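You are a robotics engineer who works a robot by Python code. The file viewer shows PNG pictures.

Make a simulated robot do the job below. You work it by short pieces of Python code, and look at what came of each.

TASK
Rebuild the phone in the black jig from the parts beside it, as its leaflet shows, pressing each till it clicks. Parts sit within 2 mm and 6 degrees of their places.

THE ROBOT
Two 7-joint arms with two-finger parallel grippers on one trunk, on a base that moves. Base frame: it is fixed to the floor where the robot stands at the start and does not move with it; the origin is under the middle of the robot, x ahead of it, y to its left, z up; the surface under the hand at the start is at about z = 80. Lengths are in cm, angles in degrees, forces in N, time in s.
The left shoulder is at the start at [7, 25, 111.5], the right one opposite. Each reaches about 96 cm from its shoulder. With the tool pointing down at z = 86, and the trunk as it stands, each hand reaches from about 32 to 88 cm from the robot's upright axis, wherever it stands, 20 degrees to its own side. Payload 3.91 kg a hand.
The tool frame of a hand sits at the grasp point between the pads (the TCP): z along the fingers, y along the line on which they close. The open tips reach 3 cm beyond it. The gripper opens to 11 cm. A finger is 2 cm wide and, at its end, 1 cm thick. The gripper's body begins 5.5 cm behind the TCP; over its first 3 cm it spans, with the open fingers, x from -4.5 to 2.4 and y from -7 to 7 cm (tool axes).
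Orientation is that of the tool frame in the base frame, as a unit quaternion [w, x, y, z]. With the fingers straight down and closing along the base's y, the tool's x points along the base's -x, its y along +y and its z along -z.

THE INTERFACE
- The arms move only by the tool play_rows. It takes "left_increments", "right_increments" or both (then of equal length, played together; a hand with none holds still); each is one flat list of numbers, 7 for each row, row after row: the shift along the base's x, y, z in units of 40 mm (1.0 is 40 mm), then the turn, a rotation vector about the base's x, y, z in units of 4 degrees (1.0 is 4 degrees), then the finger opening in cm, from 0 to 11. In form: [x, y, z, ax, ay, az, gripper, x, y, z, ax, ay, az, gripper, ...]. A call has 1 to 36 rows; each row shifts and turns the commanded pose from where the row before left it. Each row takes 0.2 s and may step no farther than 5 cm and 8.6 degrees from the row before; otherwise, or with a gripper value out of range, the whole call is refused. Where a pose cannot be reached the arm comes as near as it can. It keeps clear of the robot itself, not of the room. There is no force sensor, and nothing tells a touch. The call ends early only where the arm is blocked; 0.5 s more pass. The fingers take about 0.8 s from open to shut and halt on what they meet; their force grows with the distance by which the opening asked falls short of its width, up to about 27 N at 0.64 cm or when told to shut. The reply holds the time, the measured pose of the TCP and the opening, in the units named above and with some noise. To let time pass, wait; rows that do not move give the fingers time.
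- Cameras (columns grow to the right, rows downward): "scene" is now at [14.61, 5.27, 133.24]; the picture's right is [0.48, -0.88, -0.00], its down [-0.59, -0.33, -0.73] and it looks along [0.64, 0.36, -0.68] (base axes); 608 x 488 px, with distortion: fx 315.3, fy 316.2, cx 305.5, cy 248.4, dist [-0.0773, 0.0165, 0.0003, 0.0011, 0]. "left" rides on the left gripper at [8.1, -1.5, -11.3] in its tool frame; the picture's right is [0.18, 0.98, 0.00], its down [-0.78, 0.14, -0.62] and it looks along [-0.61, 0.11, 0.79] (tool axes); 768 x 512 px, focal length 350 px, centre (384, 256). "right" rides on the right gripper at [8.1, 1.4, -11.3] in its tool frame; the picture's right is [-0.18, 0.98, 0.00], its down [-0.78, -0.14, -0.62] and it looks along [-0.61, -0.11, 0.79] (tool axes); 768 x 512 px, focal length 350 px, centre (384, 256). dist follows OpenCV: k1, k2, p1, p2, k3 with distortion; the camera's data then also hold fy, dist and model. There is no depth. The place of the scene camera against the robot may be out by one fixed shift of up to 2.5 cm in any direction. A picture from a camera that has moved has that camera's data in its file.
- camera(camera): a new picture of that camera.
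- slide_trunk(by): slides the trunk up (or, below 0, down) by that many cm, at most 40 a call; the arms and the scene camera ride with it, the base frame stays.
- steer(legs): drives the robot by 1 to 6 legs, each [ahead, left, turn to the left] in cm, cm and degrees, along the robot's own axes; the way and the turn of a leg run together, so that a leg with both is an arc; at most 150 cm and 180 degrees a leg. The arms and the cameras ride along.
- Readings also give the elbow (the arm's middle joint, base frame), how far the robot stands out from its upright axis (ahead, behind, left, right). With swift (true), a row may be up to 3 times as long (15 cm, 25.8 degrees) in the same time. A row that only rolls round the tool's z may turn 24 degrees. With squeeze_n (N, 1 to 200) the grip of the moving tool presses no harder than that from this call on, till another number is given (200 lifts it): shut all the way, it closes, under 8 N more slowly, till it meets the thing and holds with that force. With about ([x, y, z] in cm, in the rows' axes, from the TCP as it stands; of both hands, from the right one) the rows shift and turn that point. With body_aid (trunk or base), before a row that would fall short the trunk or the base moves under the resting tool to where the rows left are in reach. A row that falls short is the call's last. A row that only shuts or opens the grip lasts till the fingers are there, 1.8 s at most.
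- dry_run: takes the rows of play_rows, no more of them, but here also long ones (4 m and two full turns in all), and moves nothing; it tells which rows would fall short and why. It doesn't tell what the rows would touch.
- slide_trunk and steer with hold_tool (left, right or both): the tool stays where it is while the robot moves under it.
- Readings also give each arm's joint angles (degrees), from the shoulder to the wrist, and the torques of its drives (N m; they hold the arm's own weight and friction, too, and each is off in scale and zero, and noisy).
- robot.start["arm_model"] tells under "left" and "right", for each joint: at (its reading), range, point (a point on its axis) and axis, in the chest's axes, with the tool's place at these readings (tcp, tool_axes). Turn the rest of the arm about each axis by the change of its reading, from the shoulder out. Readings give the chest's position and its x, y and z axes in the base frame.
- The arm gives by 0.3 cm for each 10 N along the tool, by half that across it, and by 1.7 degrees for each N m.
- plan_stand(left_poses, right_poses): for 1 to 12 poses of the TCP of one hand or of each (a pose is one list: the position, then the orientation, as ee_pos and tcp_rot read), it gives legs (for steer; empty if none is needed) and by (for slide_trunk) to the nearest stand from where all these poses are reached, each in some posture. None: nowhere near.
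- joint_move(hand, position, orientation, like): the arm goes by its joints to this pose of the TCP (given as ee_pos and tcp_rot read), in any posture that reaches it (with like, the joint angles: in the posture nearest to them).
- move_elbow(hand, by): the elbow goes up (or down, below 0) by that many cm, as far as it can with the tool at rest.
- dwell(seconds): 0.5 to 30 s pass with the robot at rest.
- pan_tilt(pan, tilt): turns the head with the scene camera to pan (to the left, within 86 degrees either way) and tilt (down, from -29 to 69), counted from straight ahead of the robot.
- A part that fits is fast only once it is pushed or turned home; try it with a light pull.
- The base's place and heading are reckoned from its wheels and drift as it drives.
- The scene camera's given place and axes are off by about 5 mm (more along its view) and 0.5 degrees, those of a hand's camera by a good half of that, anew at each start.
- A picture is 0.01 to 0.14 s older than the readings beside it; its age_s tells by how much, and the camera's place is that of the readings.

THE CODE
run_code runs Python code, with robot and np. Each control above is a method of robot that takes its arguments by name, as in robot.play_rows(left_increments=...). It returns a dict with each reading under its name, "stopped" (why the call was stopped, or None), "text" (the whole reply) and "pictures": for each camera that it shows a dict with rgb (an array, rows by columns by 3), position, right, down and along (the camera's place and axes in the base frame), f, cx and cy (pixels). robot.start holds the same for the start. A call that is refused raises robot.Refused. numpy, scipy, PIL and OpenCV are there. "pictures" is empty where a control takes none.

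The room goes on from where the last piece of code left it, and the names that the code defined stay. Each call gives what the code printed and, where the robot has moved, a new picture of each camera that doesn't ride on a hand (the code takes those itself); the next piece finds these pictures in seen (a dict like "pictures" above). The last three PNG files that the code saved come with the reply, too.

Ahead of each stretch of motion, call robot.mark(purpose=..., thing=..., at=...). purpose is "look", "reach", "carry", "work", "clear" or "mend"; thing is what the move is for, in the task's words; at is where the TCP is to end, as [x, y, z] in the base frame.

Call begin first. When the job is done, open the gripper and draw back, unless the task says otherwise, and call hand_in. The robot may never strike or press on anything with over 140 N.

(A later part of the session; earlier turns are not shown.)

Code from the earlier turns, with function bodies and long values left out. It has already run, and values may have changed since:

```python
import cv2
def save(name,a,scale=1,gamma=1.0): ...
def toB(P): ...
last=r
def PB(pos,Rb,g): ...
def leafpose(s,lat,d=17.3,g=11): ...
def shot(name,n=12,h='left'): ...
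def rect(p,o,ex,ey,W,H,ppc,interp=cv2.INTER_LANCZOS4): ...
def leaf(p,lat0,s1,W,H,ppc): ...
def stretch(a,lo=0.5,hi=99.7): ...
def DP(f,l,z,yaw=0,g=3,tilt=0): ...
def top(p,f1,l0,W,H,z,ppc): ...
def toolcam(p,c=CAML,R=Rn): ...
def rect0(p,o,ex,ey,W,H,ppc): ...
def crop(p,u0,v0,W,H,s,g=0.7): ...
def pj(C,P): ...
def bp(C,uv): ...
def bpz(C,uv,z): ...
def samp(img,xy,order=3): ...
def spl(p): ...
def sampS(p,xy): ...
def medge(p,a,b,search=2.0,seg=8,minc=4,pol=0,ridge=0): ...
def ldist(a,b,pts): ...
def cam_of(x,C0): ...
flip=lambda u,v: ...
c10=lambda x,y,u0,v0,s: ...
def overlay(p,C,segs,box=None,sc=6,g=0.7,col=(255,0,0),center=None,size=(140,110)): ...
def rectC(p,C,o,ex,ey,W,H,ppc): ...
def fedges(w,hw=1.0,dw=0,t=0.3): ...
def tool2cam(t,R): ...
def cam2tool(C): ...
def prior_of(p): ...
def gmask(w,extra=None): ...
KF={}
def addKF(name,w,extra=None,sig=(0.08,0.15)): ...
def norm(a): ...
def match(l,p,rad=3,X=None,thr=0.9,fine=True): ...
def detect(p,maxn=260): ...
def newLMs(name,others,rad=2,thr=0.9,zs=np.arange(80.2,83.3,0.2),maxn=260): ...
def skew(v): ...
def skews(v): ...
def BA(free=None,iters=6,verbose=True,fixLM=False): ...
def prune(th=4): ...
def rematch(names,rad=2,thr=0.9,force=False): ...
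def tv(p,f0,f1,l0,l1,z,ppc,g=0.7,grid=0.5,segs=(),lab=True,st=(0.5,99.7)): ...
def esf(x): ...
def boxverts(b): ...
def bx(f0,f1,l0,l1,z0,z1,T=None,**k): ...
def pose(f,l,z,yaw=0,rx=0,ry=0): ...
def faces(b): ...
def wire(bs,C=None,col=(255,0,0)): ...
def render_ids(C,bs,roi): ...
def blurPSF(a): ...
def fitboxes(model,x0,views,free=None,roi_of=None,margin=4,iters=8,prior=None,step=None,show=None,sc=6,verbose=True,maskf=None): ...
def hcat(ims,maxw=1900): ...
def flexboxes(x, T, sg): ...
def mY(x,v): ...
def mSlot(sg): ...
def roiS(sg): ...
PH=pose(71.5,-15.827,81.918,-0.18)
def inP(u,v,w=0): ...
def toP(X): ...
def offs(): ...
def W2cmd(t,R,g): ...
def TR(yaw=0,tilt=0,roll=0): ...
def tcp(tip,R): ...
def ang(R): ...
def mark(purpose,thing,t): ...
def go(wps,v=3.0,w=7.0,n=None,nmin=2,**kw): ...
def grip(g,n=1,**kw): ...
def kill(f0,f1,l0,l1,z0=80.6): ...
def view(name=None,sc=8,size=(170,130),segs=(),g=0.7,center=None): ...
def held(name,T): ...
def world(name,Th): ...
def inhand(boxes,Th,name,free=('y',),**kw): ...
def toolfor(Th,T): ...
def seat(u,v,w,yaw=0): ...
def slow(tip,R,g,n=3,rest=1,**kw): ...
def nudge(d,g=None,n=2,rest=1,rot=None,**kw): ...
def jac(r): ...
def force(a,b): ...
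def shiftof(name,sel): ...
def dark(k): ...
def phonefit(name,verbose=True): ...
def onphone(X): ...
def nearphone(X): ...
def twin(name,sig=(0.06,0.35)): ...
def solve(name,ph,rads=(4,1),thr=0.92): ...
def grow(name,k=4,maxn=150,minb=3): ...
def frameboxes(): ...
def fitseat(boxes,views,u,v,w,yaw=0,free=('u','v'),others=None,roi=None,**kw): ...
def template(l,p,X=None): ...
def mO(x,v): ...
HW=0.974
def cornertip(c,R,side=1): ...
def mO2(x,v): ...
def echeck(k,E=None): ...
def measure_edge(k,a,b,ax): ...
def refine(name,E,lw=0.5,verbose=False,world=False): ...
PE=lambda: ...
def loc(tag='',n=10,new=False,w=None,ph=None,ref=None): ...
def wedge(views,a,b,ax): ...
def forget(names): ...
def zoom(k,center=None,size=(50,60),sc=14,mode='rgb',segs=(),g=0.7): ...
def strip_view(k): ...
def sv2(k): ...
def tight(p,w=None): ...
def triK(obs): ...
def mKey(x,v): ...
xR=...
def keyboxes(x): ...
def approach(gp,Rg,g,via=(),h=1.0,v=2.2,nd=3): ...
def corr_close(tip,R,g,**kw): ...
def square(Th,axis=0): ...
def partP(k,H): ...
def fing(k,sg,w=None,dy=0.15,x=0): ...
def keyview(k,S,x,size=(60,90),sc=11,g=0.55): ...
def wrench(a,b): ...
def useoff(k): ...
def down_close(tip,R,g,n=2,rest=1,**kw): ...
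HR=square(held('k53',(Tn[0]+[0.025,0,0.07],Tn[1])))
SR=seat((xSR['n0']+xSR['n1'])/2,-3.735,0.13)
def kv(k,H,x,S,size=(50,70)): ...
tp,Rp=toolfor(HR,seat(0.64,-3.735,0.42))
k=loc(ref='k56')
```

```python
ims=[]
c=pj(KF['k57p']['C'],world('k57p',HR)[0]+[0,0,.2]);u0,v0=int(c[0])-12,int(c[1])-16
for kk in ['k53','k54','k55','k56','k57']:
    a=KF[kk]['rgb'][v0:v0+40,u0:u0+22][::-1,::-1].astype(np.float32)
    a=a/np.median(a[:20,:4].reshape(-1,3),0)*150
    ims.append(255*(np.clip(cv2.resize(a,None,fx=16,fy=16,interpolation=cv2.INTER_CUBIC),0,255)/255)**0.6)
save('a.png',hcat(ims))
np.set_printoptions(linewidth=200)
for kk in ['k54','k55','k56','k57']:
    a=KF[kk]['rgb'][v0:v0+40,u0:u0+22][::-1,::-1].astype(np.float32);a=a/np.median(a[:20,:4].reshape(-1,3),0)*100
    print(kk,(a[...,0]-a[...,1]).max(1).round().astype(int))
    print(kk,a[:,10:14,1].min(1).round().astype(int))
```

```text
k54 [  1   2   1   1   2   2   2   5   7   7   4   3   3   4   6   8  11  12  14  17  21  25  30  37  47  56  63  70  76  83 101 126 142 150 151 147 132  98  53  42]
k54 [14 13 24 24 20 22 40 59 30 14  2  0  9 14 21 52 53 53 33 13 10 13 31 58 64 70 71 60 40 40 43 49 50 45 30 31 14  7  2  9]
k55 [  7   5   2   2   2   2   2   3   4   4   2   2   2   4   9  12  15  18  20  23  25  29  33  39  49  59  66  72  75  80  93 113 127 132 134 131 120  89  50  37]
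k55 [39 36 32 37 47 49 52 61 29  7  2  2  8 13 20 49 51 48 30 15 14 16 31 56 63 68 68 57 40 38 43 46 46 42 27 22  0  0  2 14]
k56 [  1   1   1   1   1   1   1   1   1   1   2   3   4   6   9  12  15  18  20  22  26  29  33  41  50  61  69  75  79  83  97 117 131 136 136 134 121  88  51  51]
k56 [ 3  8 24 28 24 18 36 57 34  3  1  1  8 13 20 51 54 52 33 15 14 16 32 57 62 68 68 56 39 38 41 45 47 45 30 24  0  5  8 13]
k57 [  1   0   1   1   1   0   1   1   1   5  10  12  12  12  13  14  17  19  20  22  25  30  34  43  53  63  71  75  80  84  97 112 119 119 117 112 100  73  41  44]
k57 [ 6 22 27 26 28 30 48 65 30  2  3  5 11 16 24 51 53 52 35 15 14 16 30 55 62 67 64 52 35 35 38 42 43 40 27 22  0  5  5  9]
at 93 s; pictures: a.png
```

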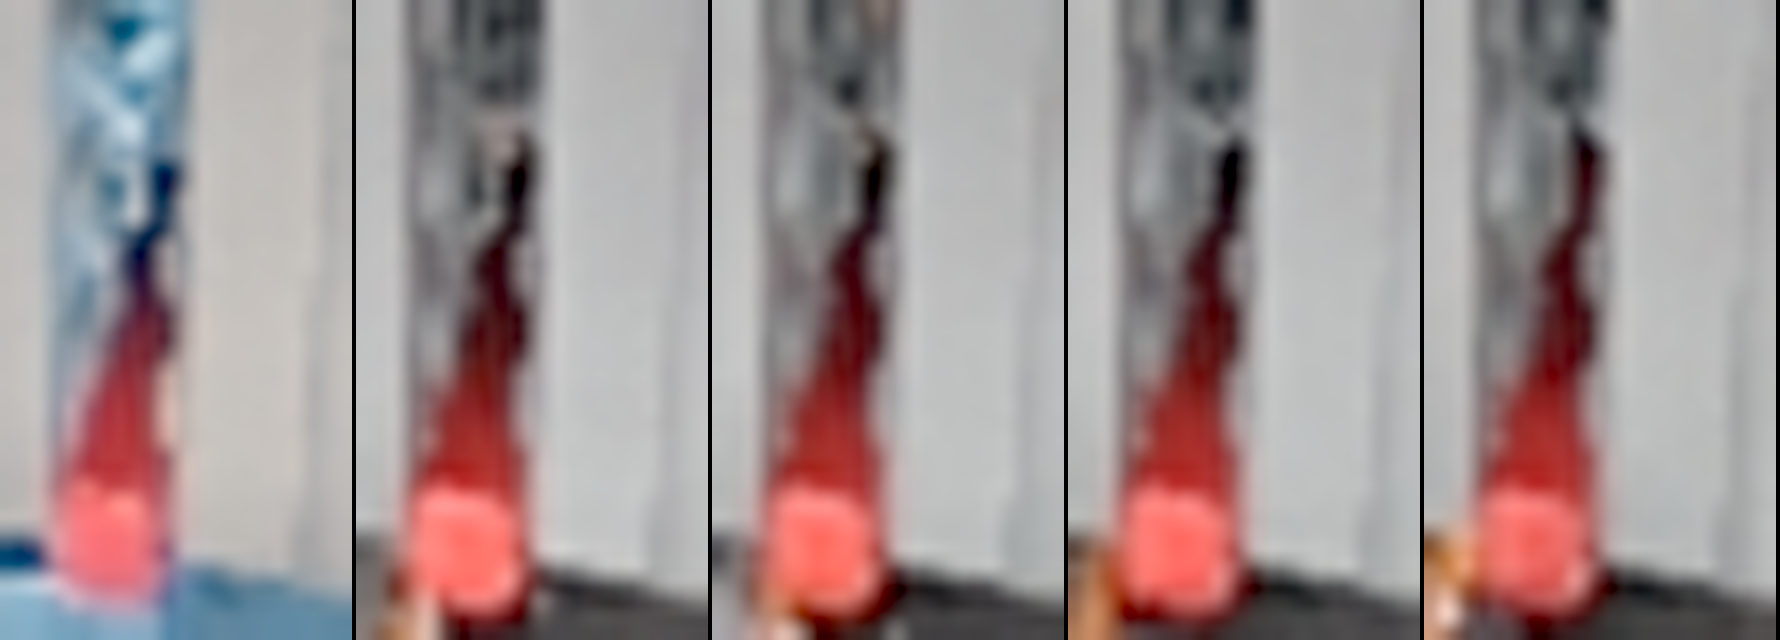

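```python
nudge([-0.08,0.06,0.0],n=1,rest=1)
k=loc(ref='k56');print(partP(k,HR),toP(KF[k]['tip']+KF[k]['R']@[HW,0,0]))
ims=[]
for kk in ['k54','k56','k57',k]:
    a=KF[kk]['rgb'][v0:v0+40,u0:u0+22][::-1,::-1].astype(np.float32)
    a=a/np.median(a[:20,:4].reshape(-1,3),0)*150
    ims.append(255*(np.clip(cv2.resize(a,None,fx=16,fy=16,interpolation=cv2.INTER_CUBIC),0,255)/255)**0.6);print(kk,(a[...,0]-a[...,1]).max(1).round().astype(int))
save('b.png',hcat(ims))
save('a.png',kv(k,HR,xR,SR))
```

```text
k58 t 94.0 n 160 chi 0.99 tip [ 72.59  -19.49   82.524] ypr [ 0.6  12.54 -0.44] true-cmd [ 0.25  -0.447  0.175] vs prior [-0.02 -0.02  0.06] w 0.19 F [ 2.4 -0.9  2.4]
   phone: n 116 76 chi 1.12 tip in P [ 1.132 -3.708  0.602] ypr [ 0.39 12.73 -0.4 ] | frame shift [-0.045  0.044  0.006] rot [-0.04  0.19  0.21] rise at tip 0.004
(array([ 0.63 , -3.714,  0.395]), array([ 0.48, -0.36, -0.39])) [ 0.18170687 -3.717386    0.38702763]
k54 [  2   3   1   2   2   3   3   8  11  10   6   4   4   6   9  13  16  18  22  25  31  37  44  55  70  83  95 105 114 124 151 189 213 225 226 220 198 147  79  63]
k56 [  2   2   2   1   2   2   2   2   2   2   3   4   6   9  14  18  23  27  29  33  39  44  50  62  76  91 103 112 118 124 145 176 197 204 205 202 181 132  77  77]
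k57 [  1   1   1   1   1   0   1   2   2   8  15  18  18  17  19  21  25  29  30  32  38  45  52  64  80  94 106 113 120 126 145 168 179 178 175 169 150 109  62  67]
k58p [  3   2   1   1   2   2   3   3   5  10  16  19  18  17  17  21  25  27  29  31  35  41  49  63  80  95 106 114 120 127 143 166 183 184 181 171 144 101  75  73]
at 94 s; pictures: scene, b.png, a.png
```

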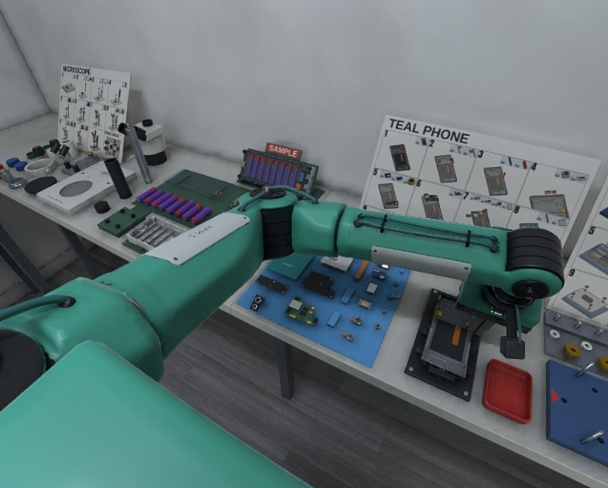

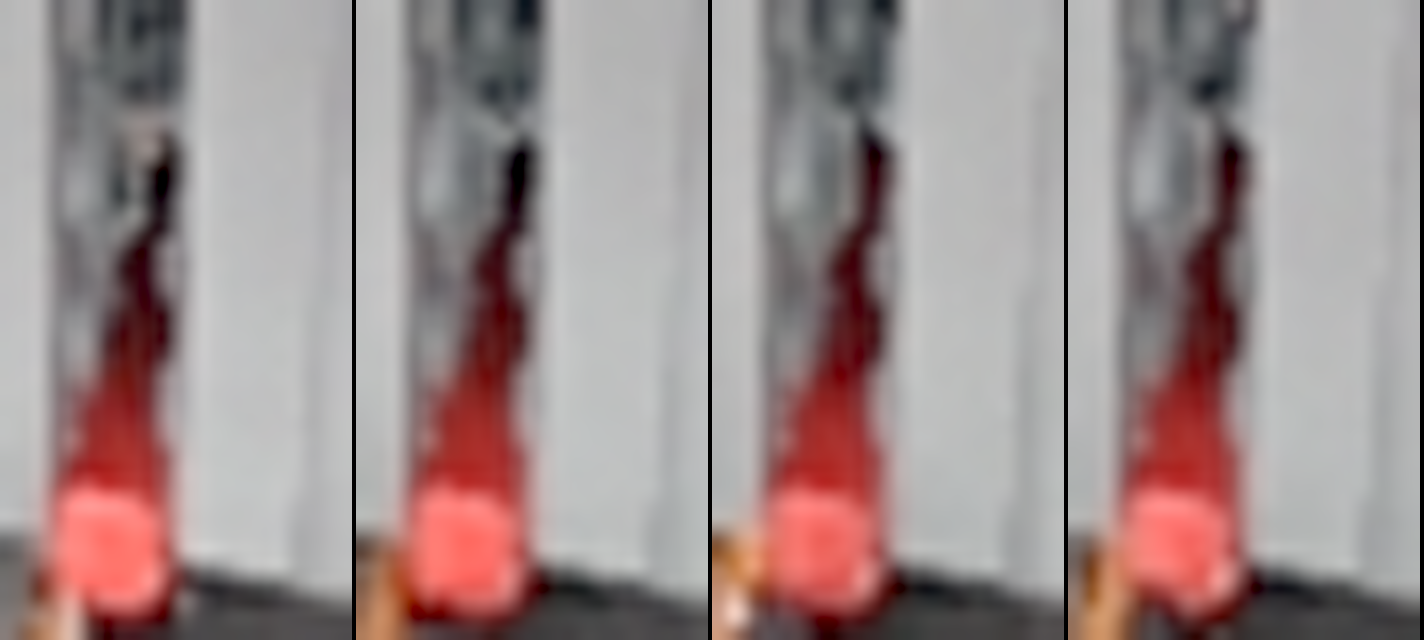

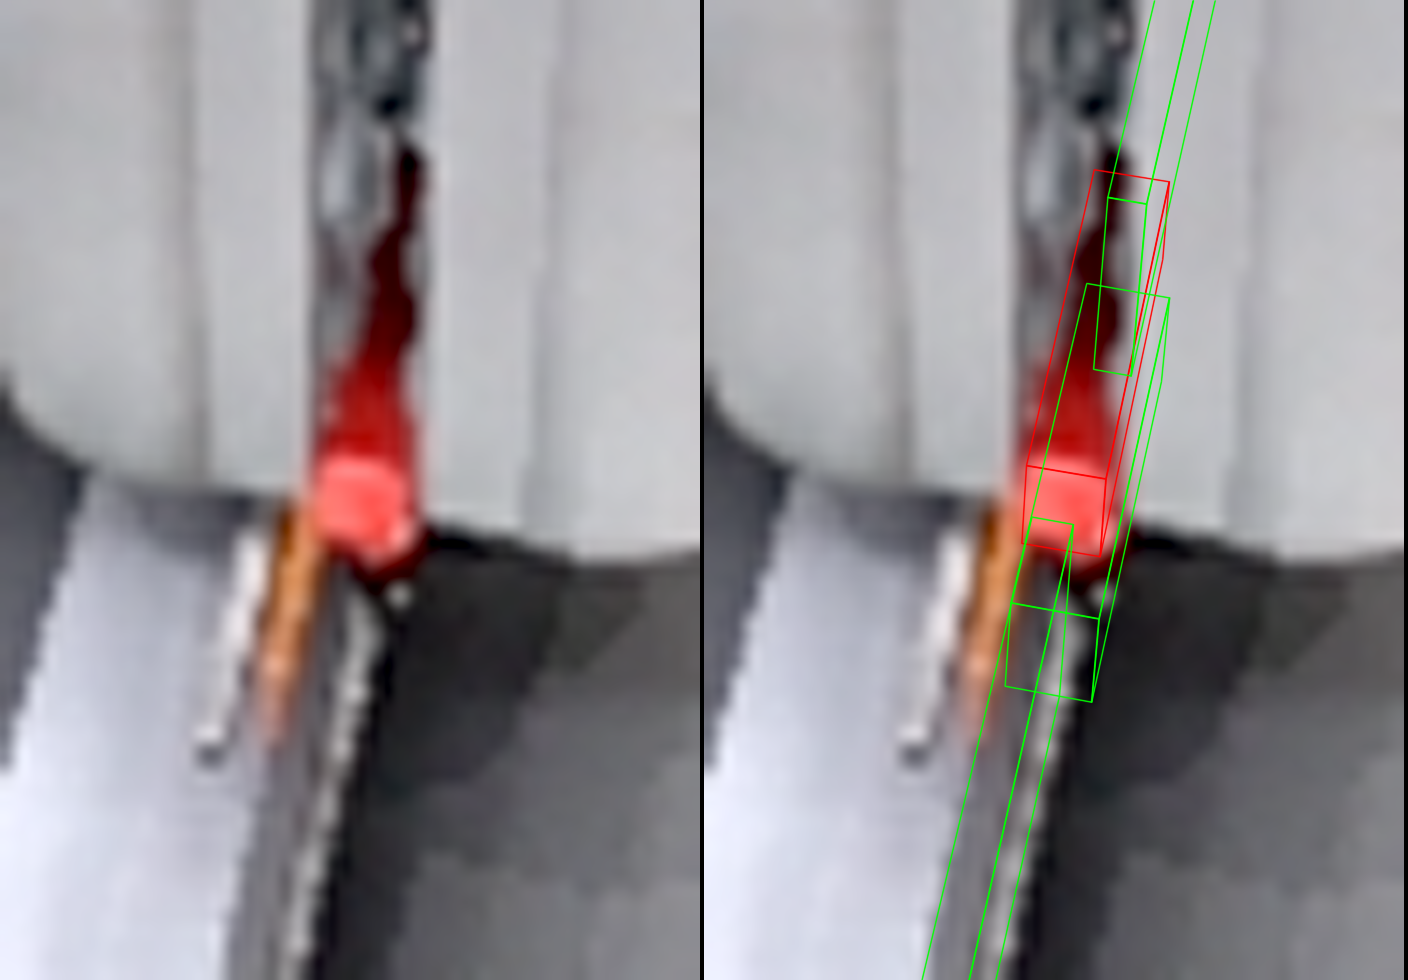

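```python
nudge([0,0,0.02],g=0.6,n=1,rest=1)
k=loc(ref='k56')
SRu=seat(0.65,-3.735,0.23)
save('a.png',hcat([zoom(k,size=(50,70),sc=14,center=SR[0]),zoom(k,size=(50,70),sc=14,center=SR[0],segs=wire(keyboxes(xR)(SRu),KF[k]['C'])+wire(frameboxes()[9:12],KF[k]['C'],(0,255,0)))]))
```

```text
k59 t 95.0 n 161 chi 1.00 tip [ 72.425 -19.426  82.523] ypr [ 0.6  12.49 -0.36] true-cmd [ 0.087 -0.387  0.154] vs prior [-0.07  0.08  0.11] w 0.58 F [-0.2  0.5 -0.2]
   phone: n 107 74 chi 0.97 tip in P [ 0.963 -3.643  0.601] ypr [ 0.4  12.67 -0.32] | frame shift [-0.041  0.043  0.005] rot [-0.04  0.19  0.19] rise at tip 0.004
at 95 s; pictures: scene, a.png
```

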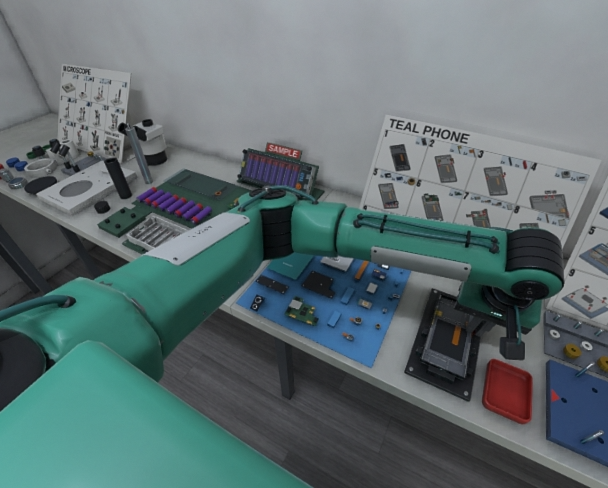

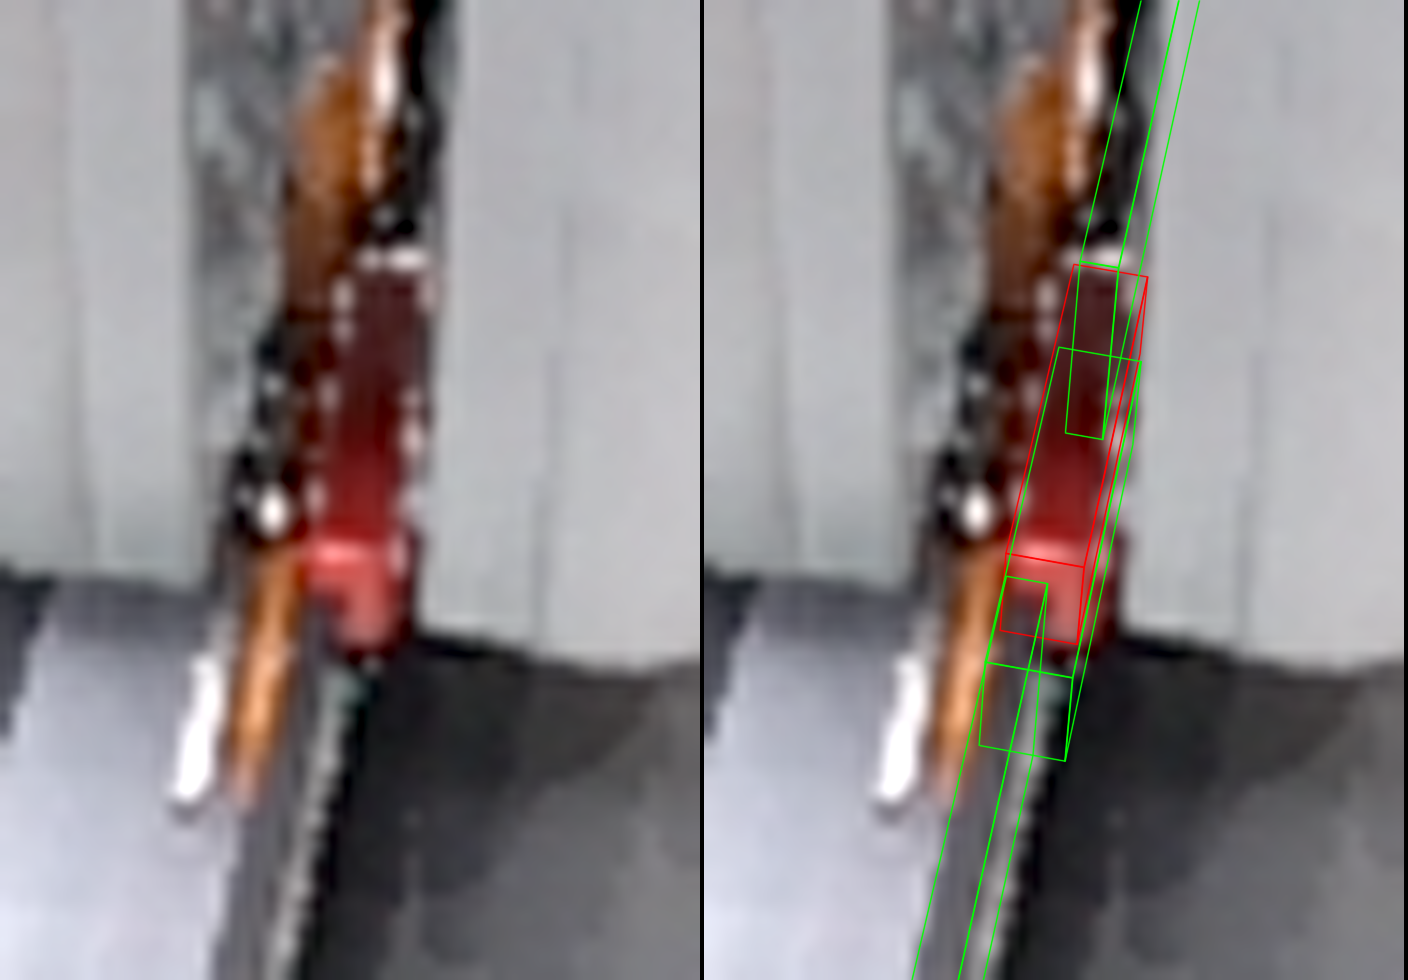

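```python
Rp=TR(-0.18,12,0);cp=cornertip(inP(0.55,-0.03,0.85),Rp)
mark('work','red power key',tcp(cp-[0,0,0.35],Rp))
t0=KF[k]['tip']
go([(t0+[0,0,0.75],Rp,0.6),(cp+[0,-0.3,0.45],Rp,7.1),(cp,Rp,7.1)],v=1.3)
k=loc(new=True);kref=k
print(fing(k,1,x=HW),fing(k,-1,x=HW))
save('a.png',hcat([zoom(k,size=(60,70),sc=12,center=SR[0]),zoom(k,size=(60,70),sc=12,center=SR[0],segs=wire(keyboxes(xR)(SRu),KF[k]['C'])+wire(frameboxes()[9:12],KF[k]['C'],(0,255,0)))]))
```

```text
k60 t 96.6 n 277 chi 1.03 tip [ 73.166 -15.843  82.968] ypr [-0.02 11.64  0.18] true-cmd [ 0.286 -0.426  0.149] vs prior [ 0.05  0.03 -0.05] w 7.11 F 
   phone: n 126 63 chi 1.11 tip in P [ 1.695 -0.073  1.062] ypr [-0.21 11.79  0.23] | frame shift [-0.032  0.056 -0.008] rot [-0.05  0.15  0.18] rise at tip -0.012
   new landmarks 65 ['k59', 'k47', 'k51', 'k38'] 1428
   new landmarks 42 ['k59p', 'k47p', 'k51p', 'J2p'] 1470
[0.741 3.633 0.877] [ 0.743 -3.777  0.849]
at 97 s; pictures: scene, a.png
```

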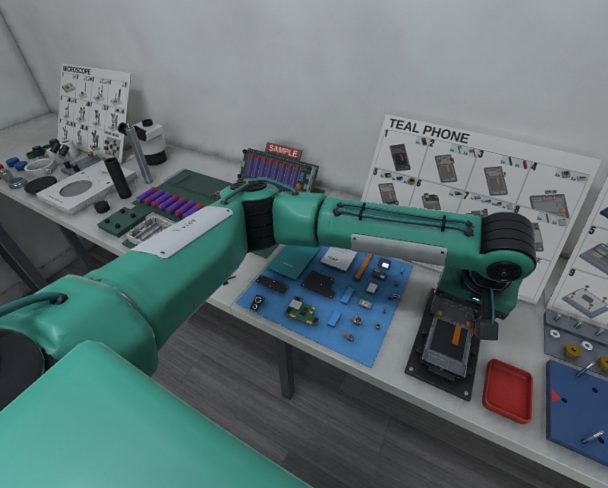

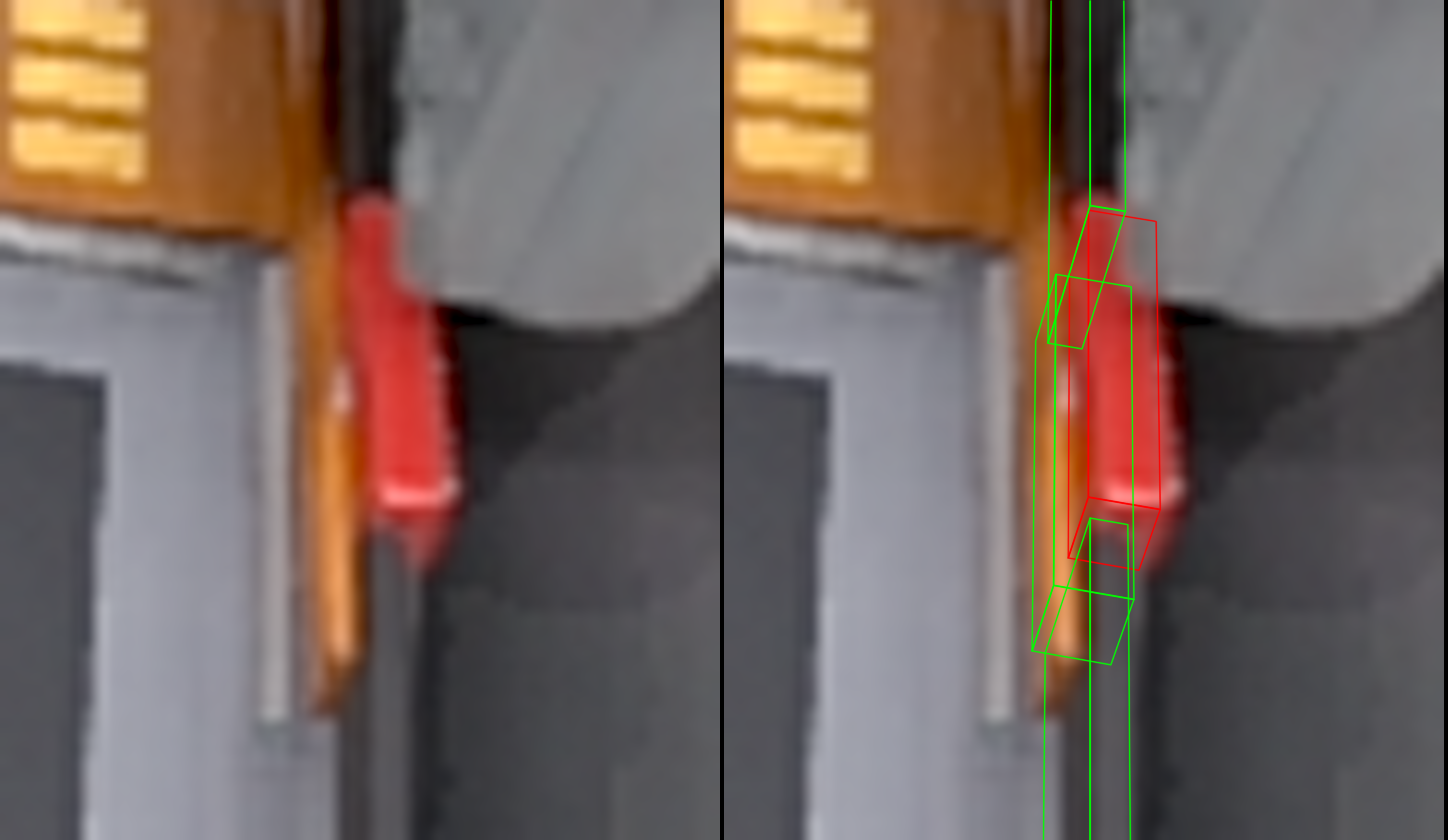

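```python
flexR=[bx(-0.55,2.75,-3.55,-3.47,0,0.41,PH)]
oth=frameboxes()+flexR
a=fitseat(keyboxes(xR),['k60p'],0.66,-3.735,0.25,5,free=('u','v','yaw','w'),others=oth,show='a.png',sc=12,maskf=tight,margin=3)
b=fitseat(keyboxes(xR),['k59p'],0.66,-3.735,0.25,3,free=('u','v','yaw','w'),others=oth,show='b.png',sc=12,maskf=tight,margin=3)
c=fitseat(keyboxes(xR),['k59p','k60p'],0.66,-3.735,0.25,5,free=('u','v','yaw','w','rx'),others=oth,show='c.png',sc=12,maskf=tight,margin=3)
```

```text
rms {'k60p': 5.6} u=0.663(0.032) v=-3.732(0.009) yaw=4.676(0.476) w=0.295(0.038)
rms {'k59p': 6.4} u=0.716(0.088) v=-3.735(0.025) yaw=0.504(2.154) w=0.244(0.108)
rms {'k59p': 6.4, 'k60p': 5.5} u=0.645(0.024) v=-3.709(0.009) yaw=4.238(0.441) w=0.323(0.029) rx=3.452(1.220)
at 97 s; pictures: a.png, b.png, c.png
```

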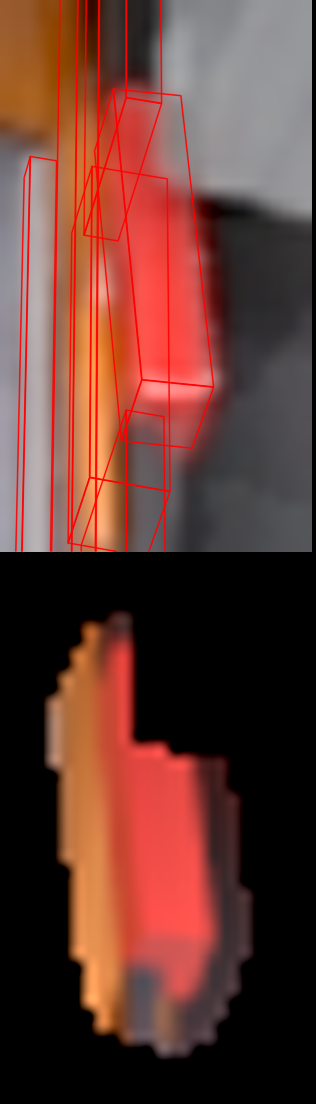

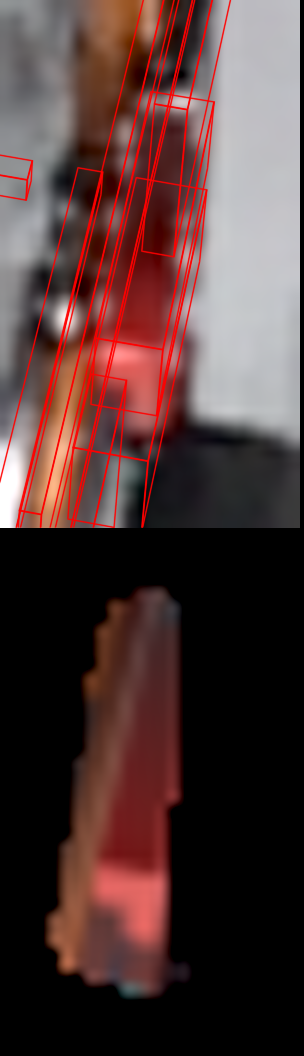

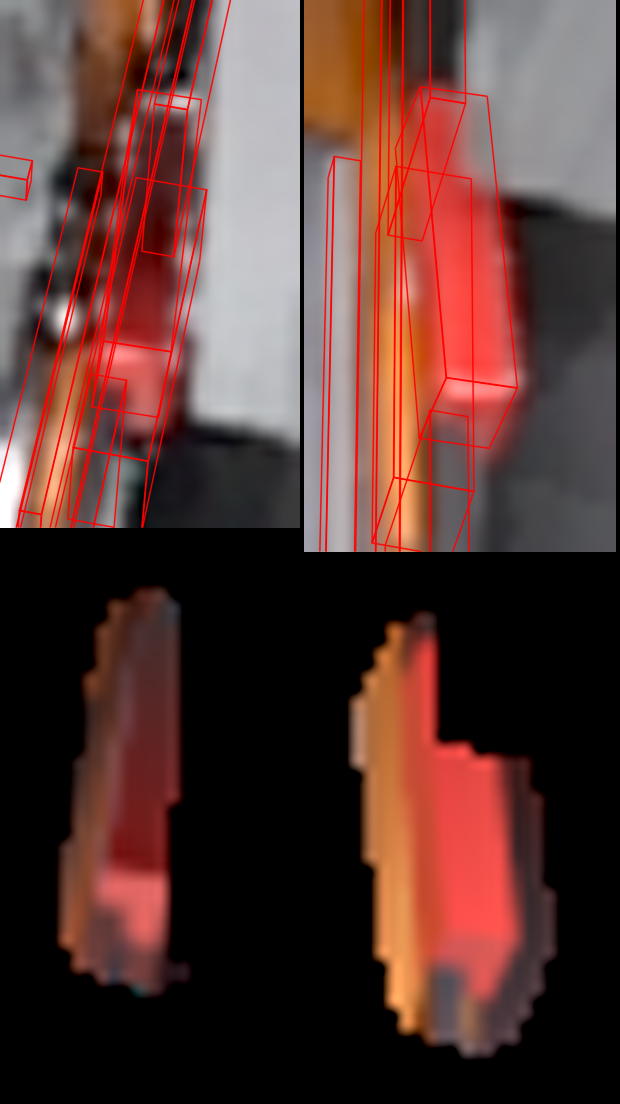

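```python
Rp=TR(-0.18,12,0.3);cp=cornertip(inP(0.53,0.0,-0.05),Rp)
slow(cp,Rp,7.1,n=4,rest=1)
k=loc(ref=kref)
print(fing(k,1,x=HW),fing(k,-1,x=HW))
save('a.png',hcat([zoom(k,size=(60,70),sc=12,center=SR[0]),zoom(k,size=(60,70),sc=12,center=SR[0],segs=wire(keyboxes(xR)(SR),KF[k]['C'],(0,255,0)))]))
```

```text
k61 t 97.7 n 310 chi 1.04 tip [ 73.027 -15.833  82.661] ypr [ 0.14 11.91 -0.31] true-cmd [ 0.356 -0.462  0.751] vs prior [0.04 0.03 0.  ] w 7.11 F [ 2.4 -0.4 12.3]
   phone: n 167 63 chi 1.05 tip in P [ 1.559 -0.062  0.759] ypr [-0.05 12.07 -0.31] | frame shift [-0.034  0.056 -0.012] rot [-0.    0.15  0.19] rise at tip -0.016
[0.602 3.64  0.536] [ 0.611 -3.769  0.575]
at 98 s; pictures: scene, a.png
```

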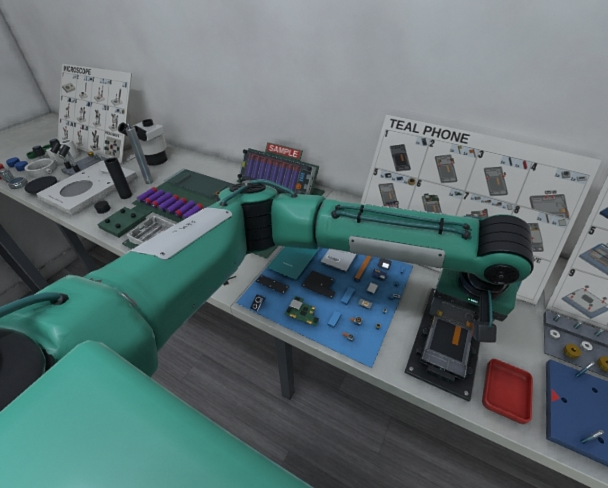

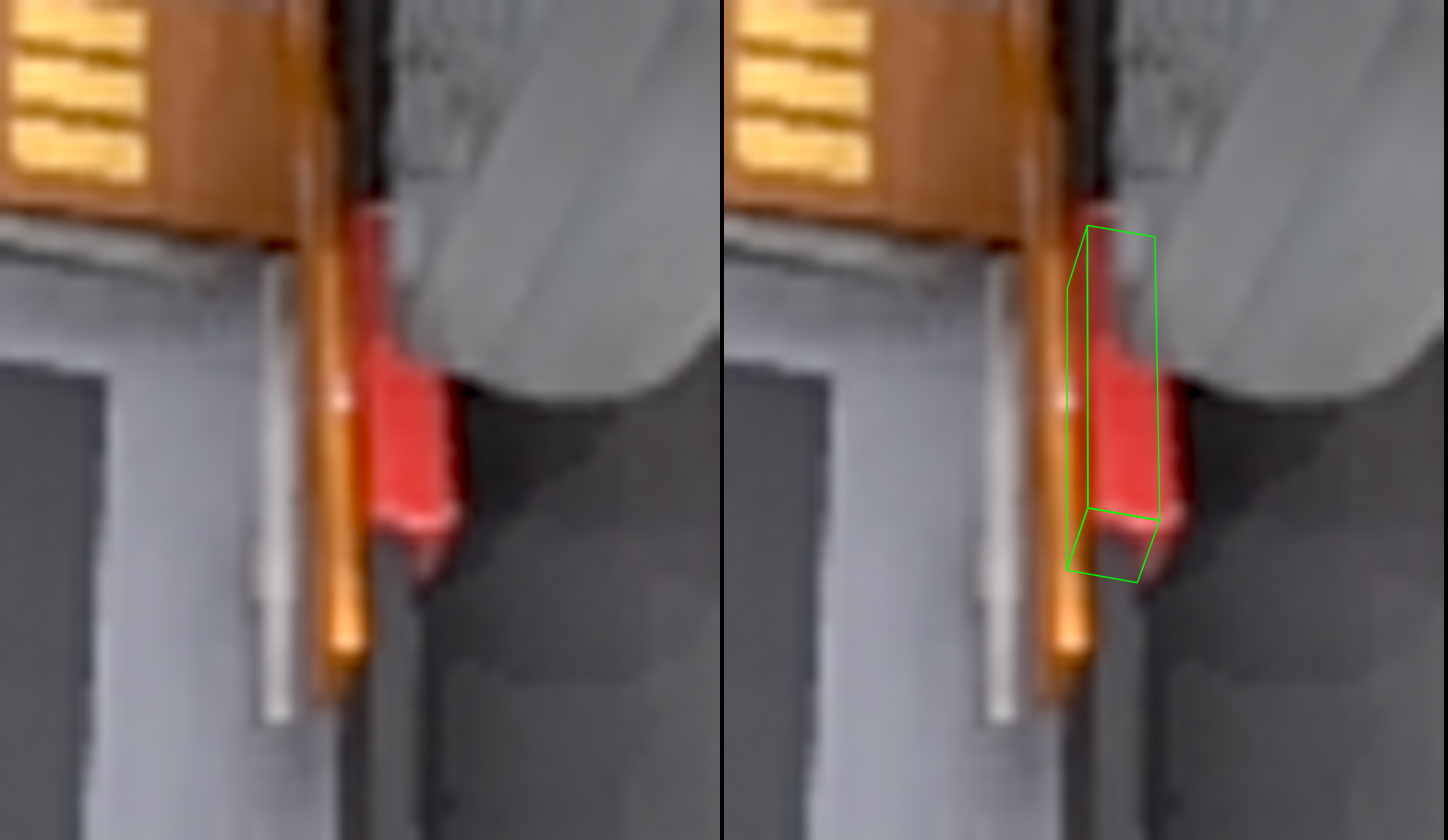

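```python
a=fitseat(keyboxes(xR),['k61p'],0.65,-3.735,0.17,3,free=('v','yaw','w','ry'),others=oth,show='a.png',sc=12,maskf=tight,margin=3)
b=fitseat(keyboxes(xR),['k60p'],0.65,-3.735,0.25,5,free=('v','yaw','w','ry'),others=oth,show='b.png',sc=12,maskf=tight,margin=3)
save('c.png',hcat([zoom(kk,size=(40,50),sc=16,center=SR[0]+[0,0,.2],g=0.6) for kk in('k60p','k61p')]))
print(wrench('k60p','k61p'))
```

```text
rms {'k61p': 6.8} v=-3.738(0.006) yaw=2.663(0.518) w=0.213(0.022) ry=0.734(1.591)
rms {'k60p': 5.4} v=-3.728(0.005) yaw=4.928(0.505) w=0.316(0.016) ry=-1.954(1.705)
[ 2.19  1.91 12.28 -0.59  0.04 -0.07]
at 98 s; pictures: a.png, b.png, c.png
```

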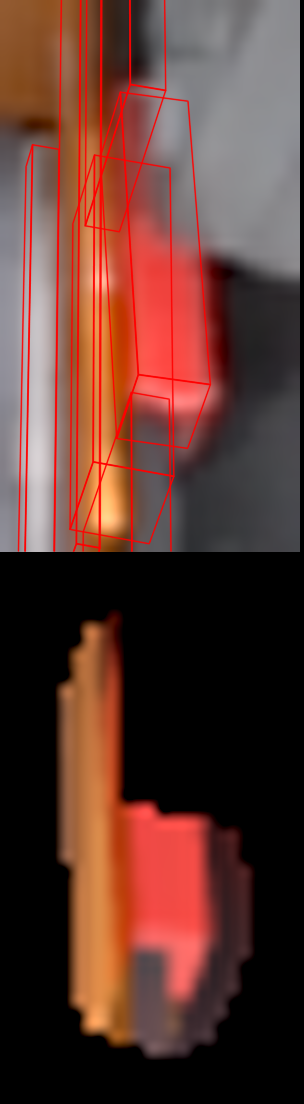

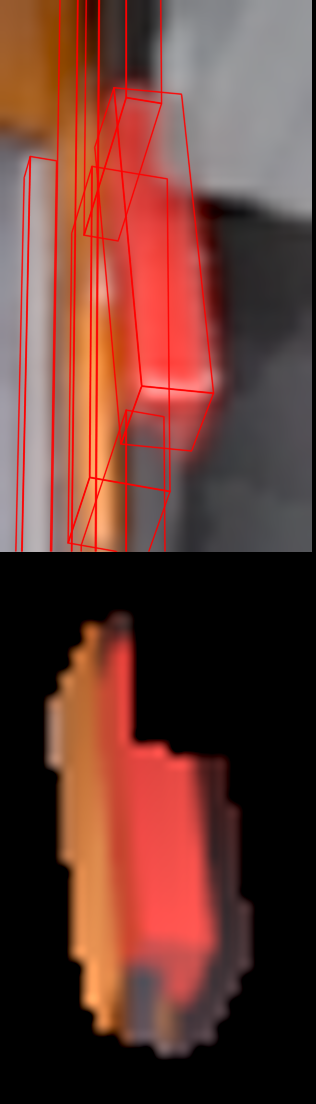

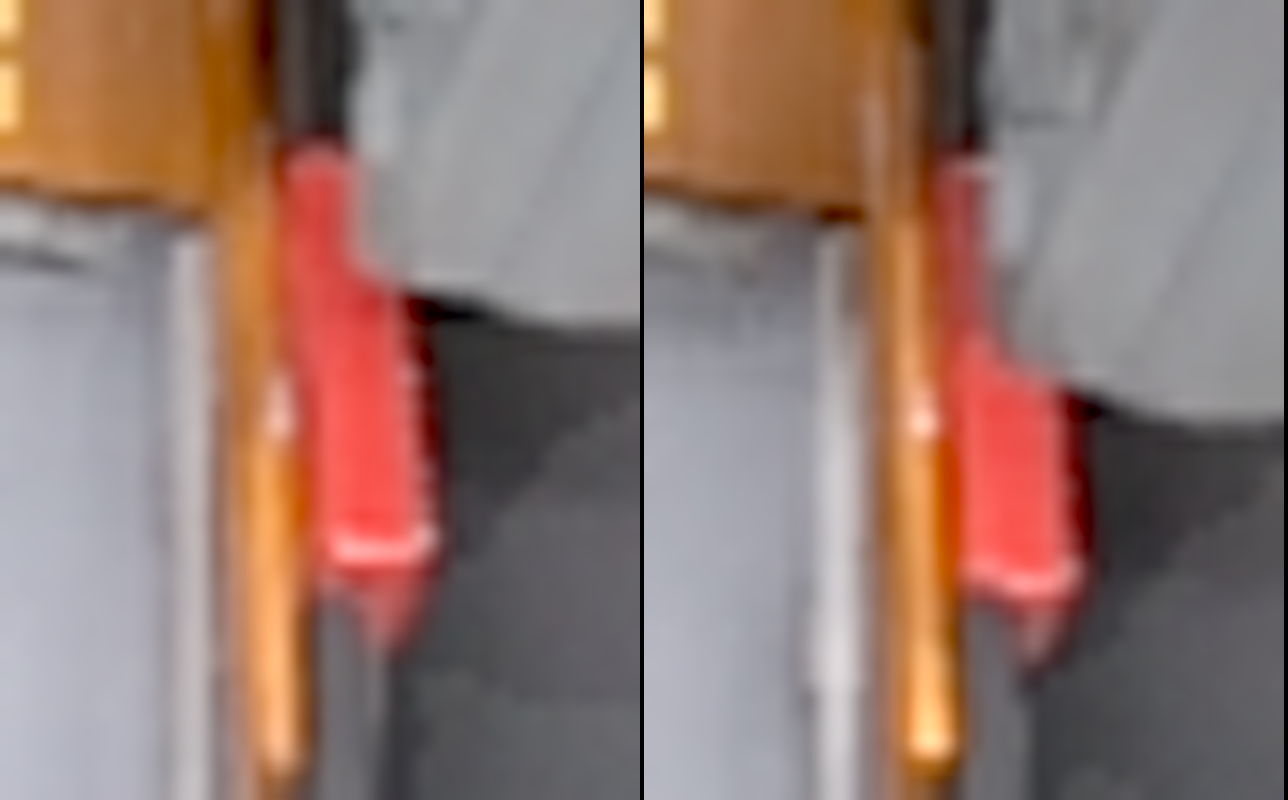

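```python
useoff('k60p')
cp=cornertip(inP(0.9,0.0,1.25),Rp)
mark('clear','red power key',tcp(cp,Rp))
go([(cornertip(inP(0.55,0.0,0.85),Rp),Rp,7.1),(cp,Rp,7.1)],n=3)
k=loc(ref=kref)
a=fitseat(keyboxes(xR),[k],0.65,-3.735,0.17,1,free=('v','yaw','w','ry'),others=oth,show='a.png',sc=12,maskf=tight,margin=3)
save('c.png',hcat([zoom(kk,size=(40,50),sc=14,center=SR[0]+[0,0,.2],g=0.6) for kk in('k60p','k61p',k)]))
```

```text
k62 t 98.6 n 359 chi 1.02 tip [ 73.213 -15.892  83.406] ypr [1.000e-02 1.166e+01 1.300e-01] true-cmd [ 0.185 -0.542  0.199] vs prior [ 0.05  0.04 -0.01] w 7.11 F [ 0.5 -0.3 -0.5]
   phone: n 166 60 chi 0.94 tip in P [ 1.74  -0.122  1.503] ypr [-0.16 11.82  0.16] | frame shift [-0.032  0.057 -0.01 ] rot [-0.03  0.16  0.17] rise at tip -0.015
rms {'k62p': 6.0} v=-3.749(0.005) yaw=4.155(0.383) w=0.256(0.018) ry=-2.885(1.052)
at 99 s; pictures: scene, a.png, c.png
```

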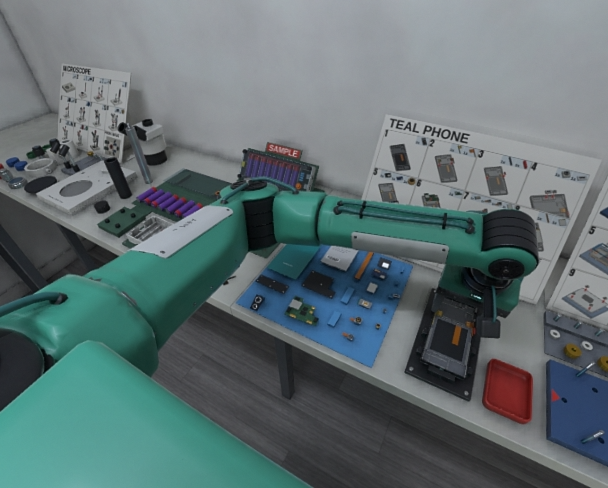

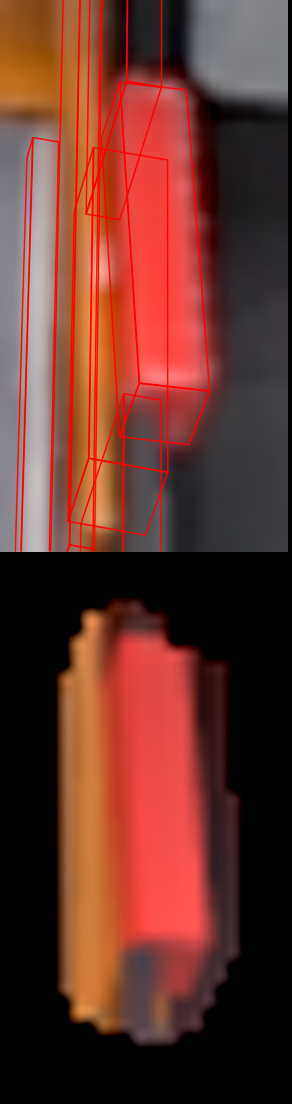

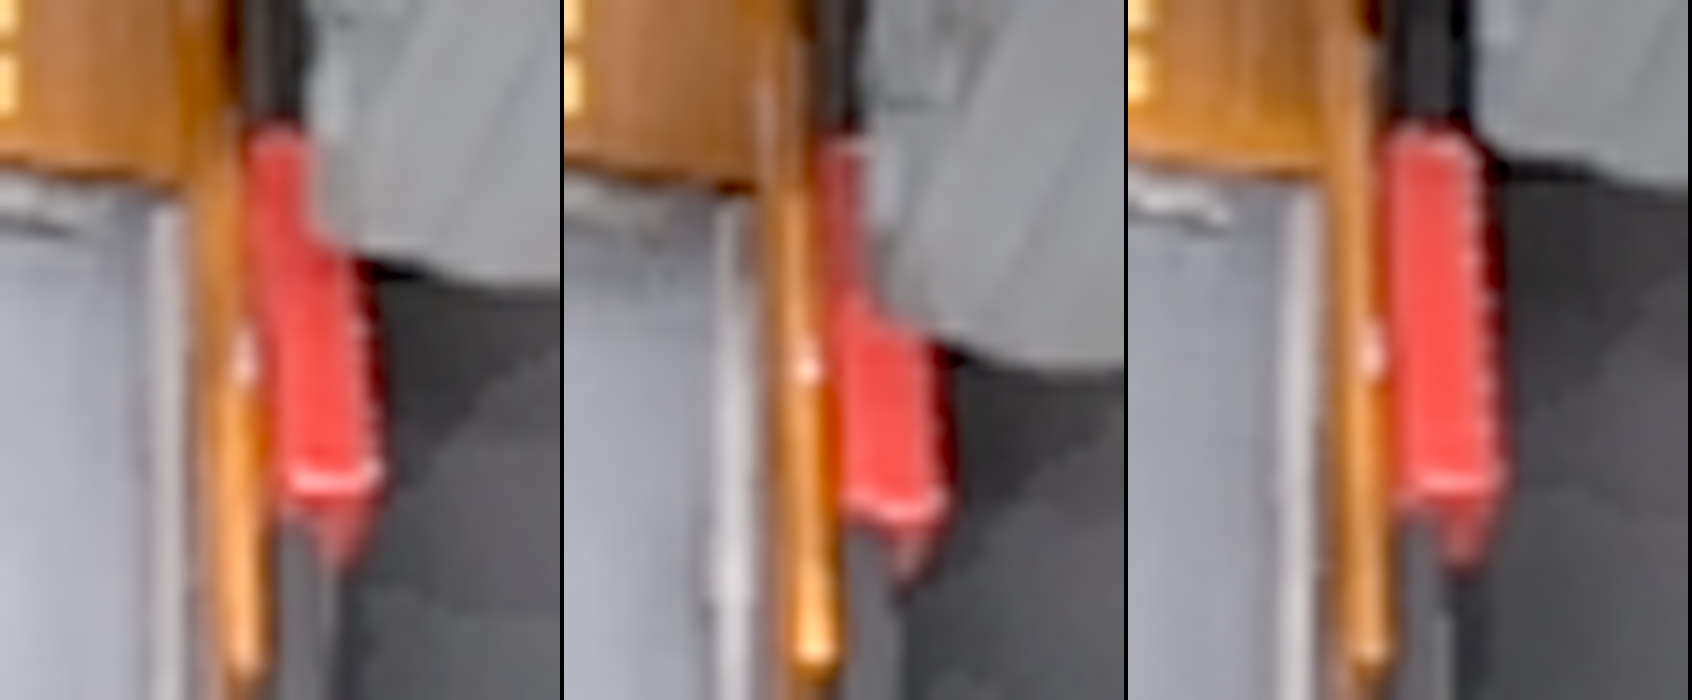

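```python
Rp=TR(-0.18,12,0);cp=cornertip(inP(0.25,-3.735,0.46),Rp)
mark('mend','red power key',tcp(cp,Rp))
go([(cp+[0.2,0.3,0.85],Rp,1.1),(cp+[0,0,0.5],Rp,1.0),(cp+[0,0,0.1],Rp,1.0)],v=1.3)
k=loc()
print(fing(k,1,x=HW),fing(k,-1,x=HW))
save('a.png',hcat([zoom(k,size=(50,70),sc=14,center=SR[0]),zoom(k,size=(50,70),sc=14,center=SR[0],segs=wire(keyboxes(xR)(SRu),KF[k]['C'],(0,255,0)))]))
```

```text
k63 t 100.0 n 213 chi 0.90 tip [ 72.657 -19.38   82.657] ypr [ 0.08 11.64 -0.06] true-cmd [ 0.189 -0.417  0.193] vs prior [0.1  0.07 0.05] w 1.01 F 
   phone: n 121 75 chi 0.88 tip in P [ 1.197 -3.599  0.733] ypr [-0.1  11.79 -0.  ] | frame shift [-0.041  0.046  0.005] rot [-0.06  0.15  0.16] rise at tip 0.006
[ 0.243 -2.945  0.534] [ 0.245 -4.255  0.534]
at 100 s; pictures: scene, a.png
```

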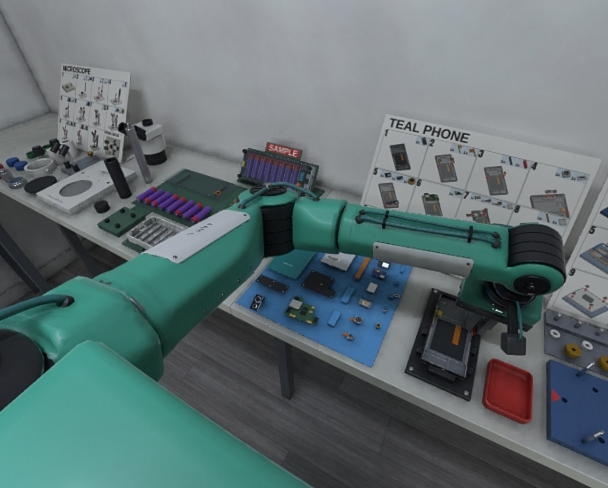

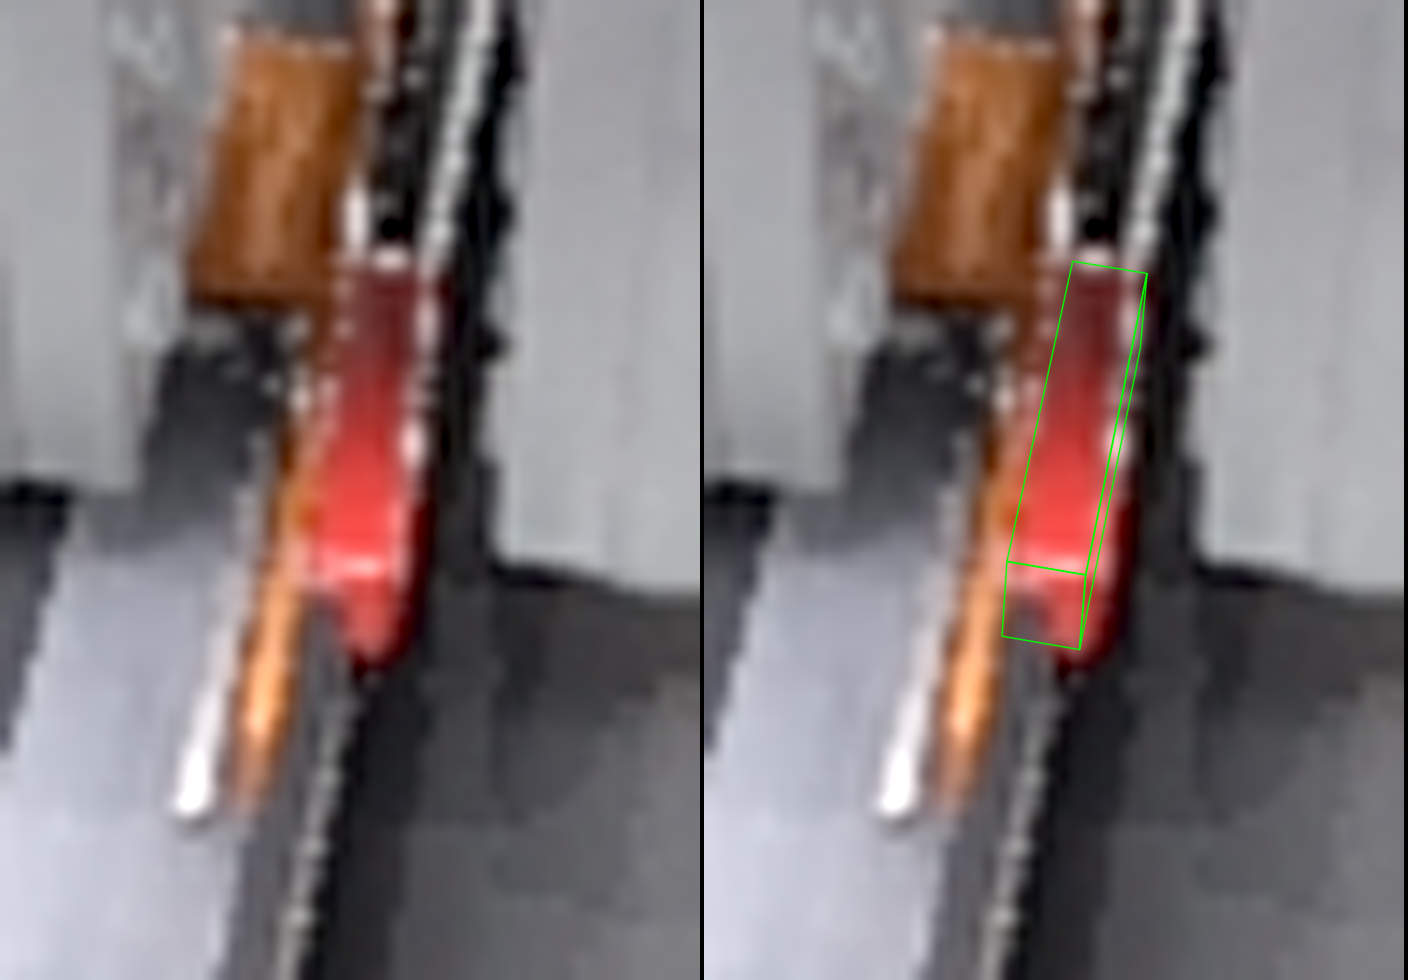

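```python
Rp=TR(-0.18,10,0);cp=cornertip(inP(0.19,-3.725,0.43),Rp)
down_close(cp,Rp,0.15,n=1,rest=1)
k=loc(ref='k63')
print(fing(k,1,x=HW,dy=0),fing(k,-1,x=HW,dy=0))
save('a.png',hcat([zoom(k,size=(50,70),sc=14,center=SR[0]),zoom(k,size=(50,70),sc=14,center=SR[0],segs=wire(keyboxes(xR)(SRu),KF[k]['C'],(0,255,0)))]))
```

```text
k64 t 101.1 n 203 chi 1.15 tip [ 72.626 -19.575  82.516] ypr [-0.13 10.05 -0.05] true-cmd [ 0.196 -0.486  0.183] vs prior [ 0.06  0.05 -0.  ] w 0.17 F [ 0.8 -0.  -0.4]
   phone: n 143 78 chi 0.98 tip in P [ 1.188 -3.754  0.593] ypr [-1.000e-01  1.023e+01 -1.000e-02] | frame shift [-0.051  0.01   0.006] rot [-0.04  0.18 -0.04] rise at tip 0.005
[ 0.23 -3.67  0.42] [ 0.23 -3.84  0.42]
at 101 s; pictures: scene, a.png
```

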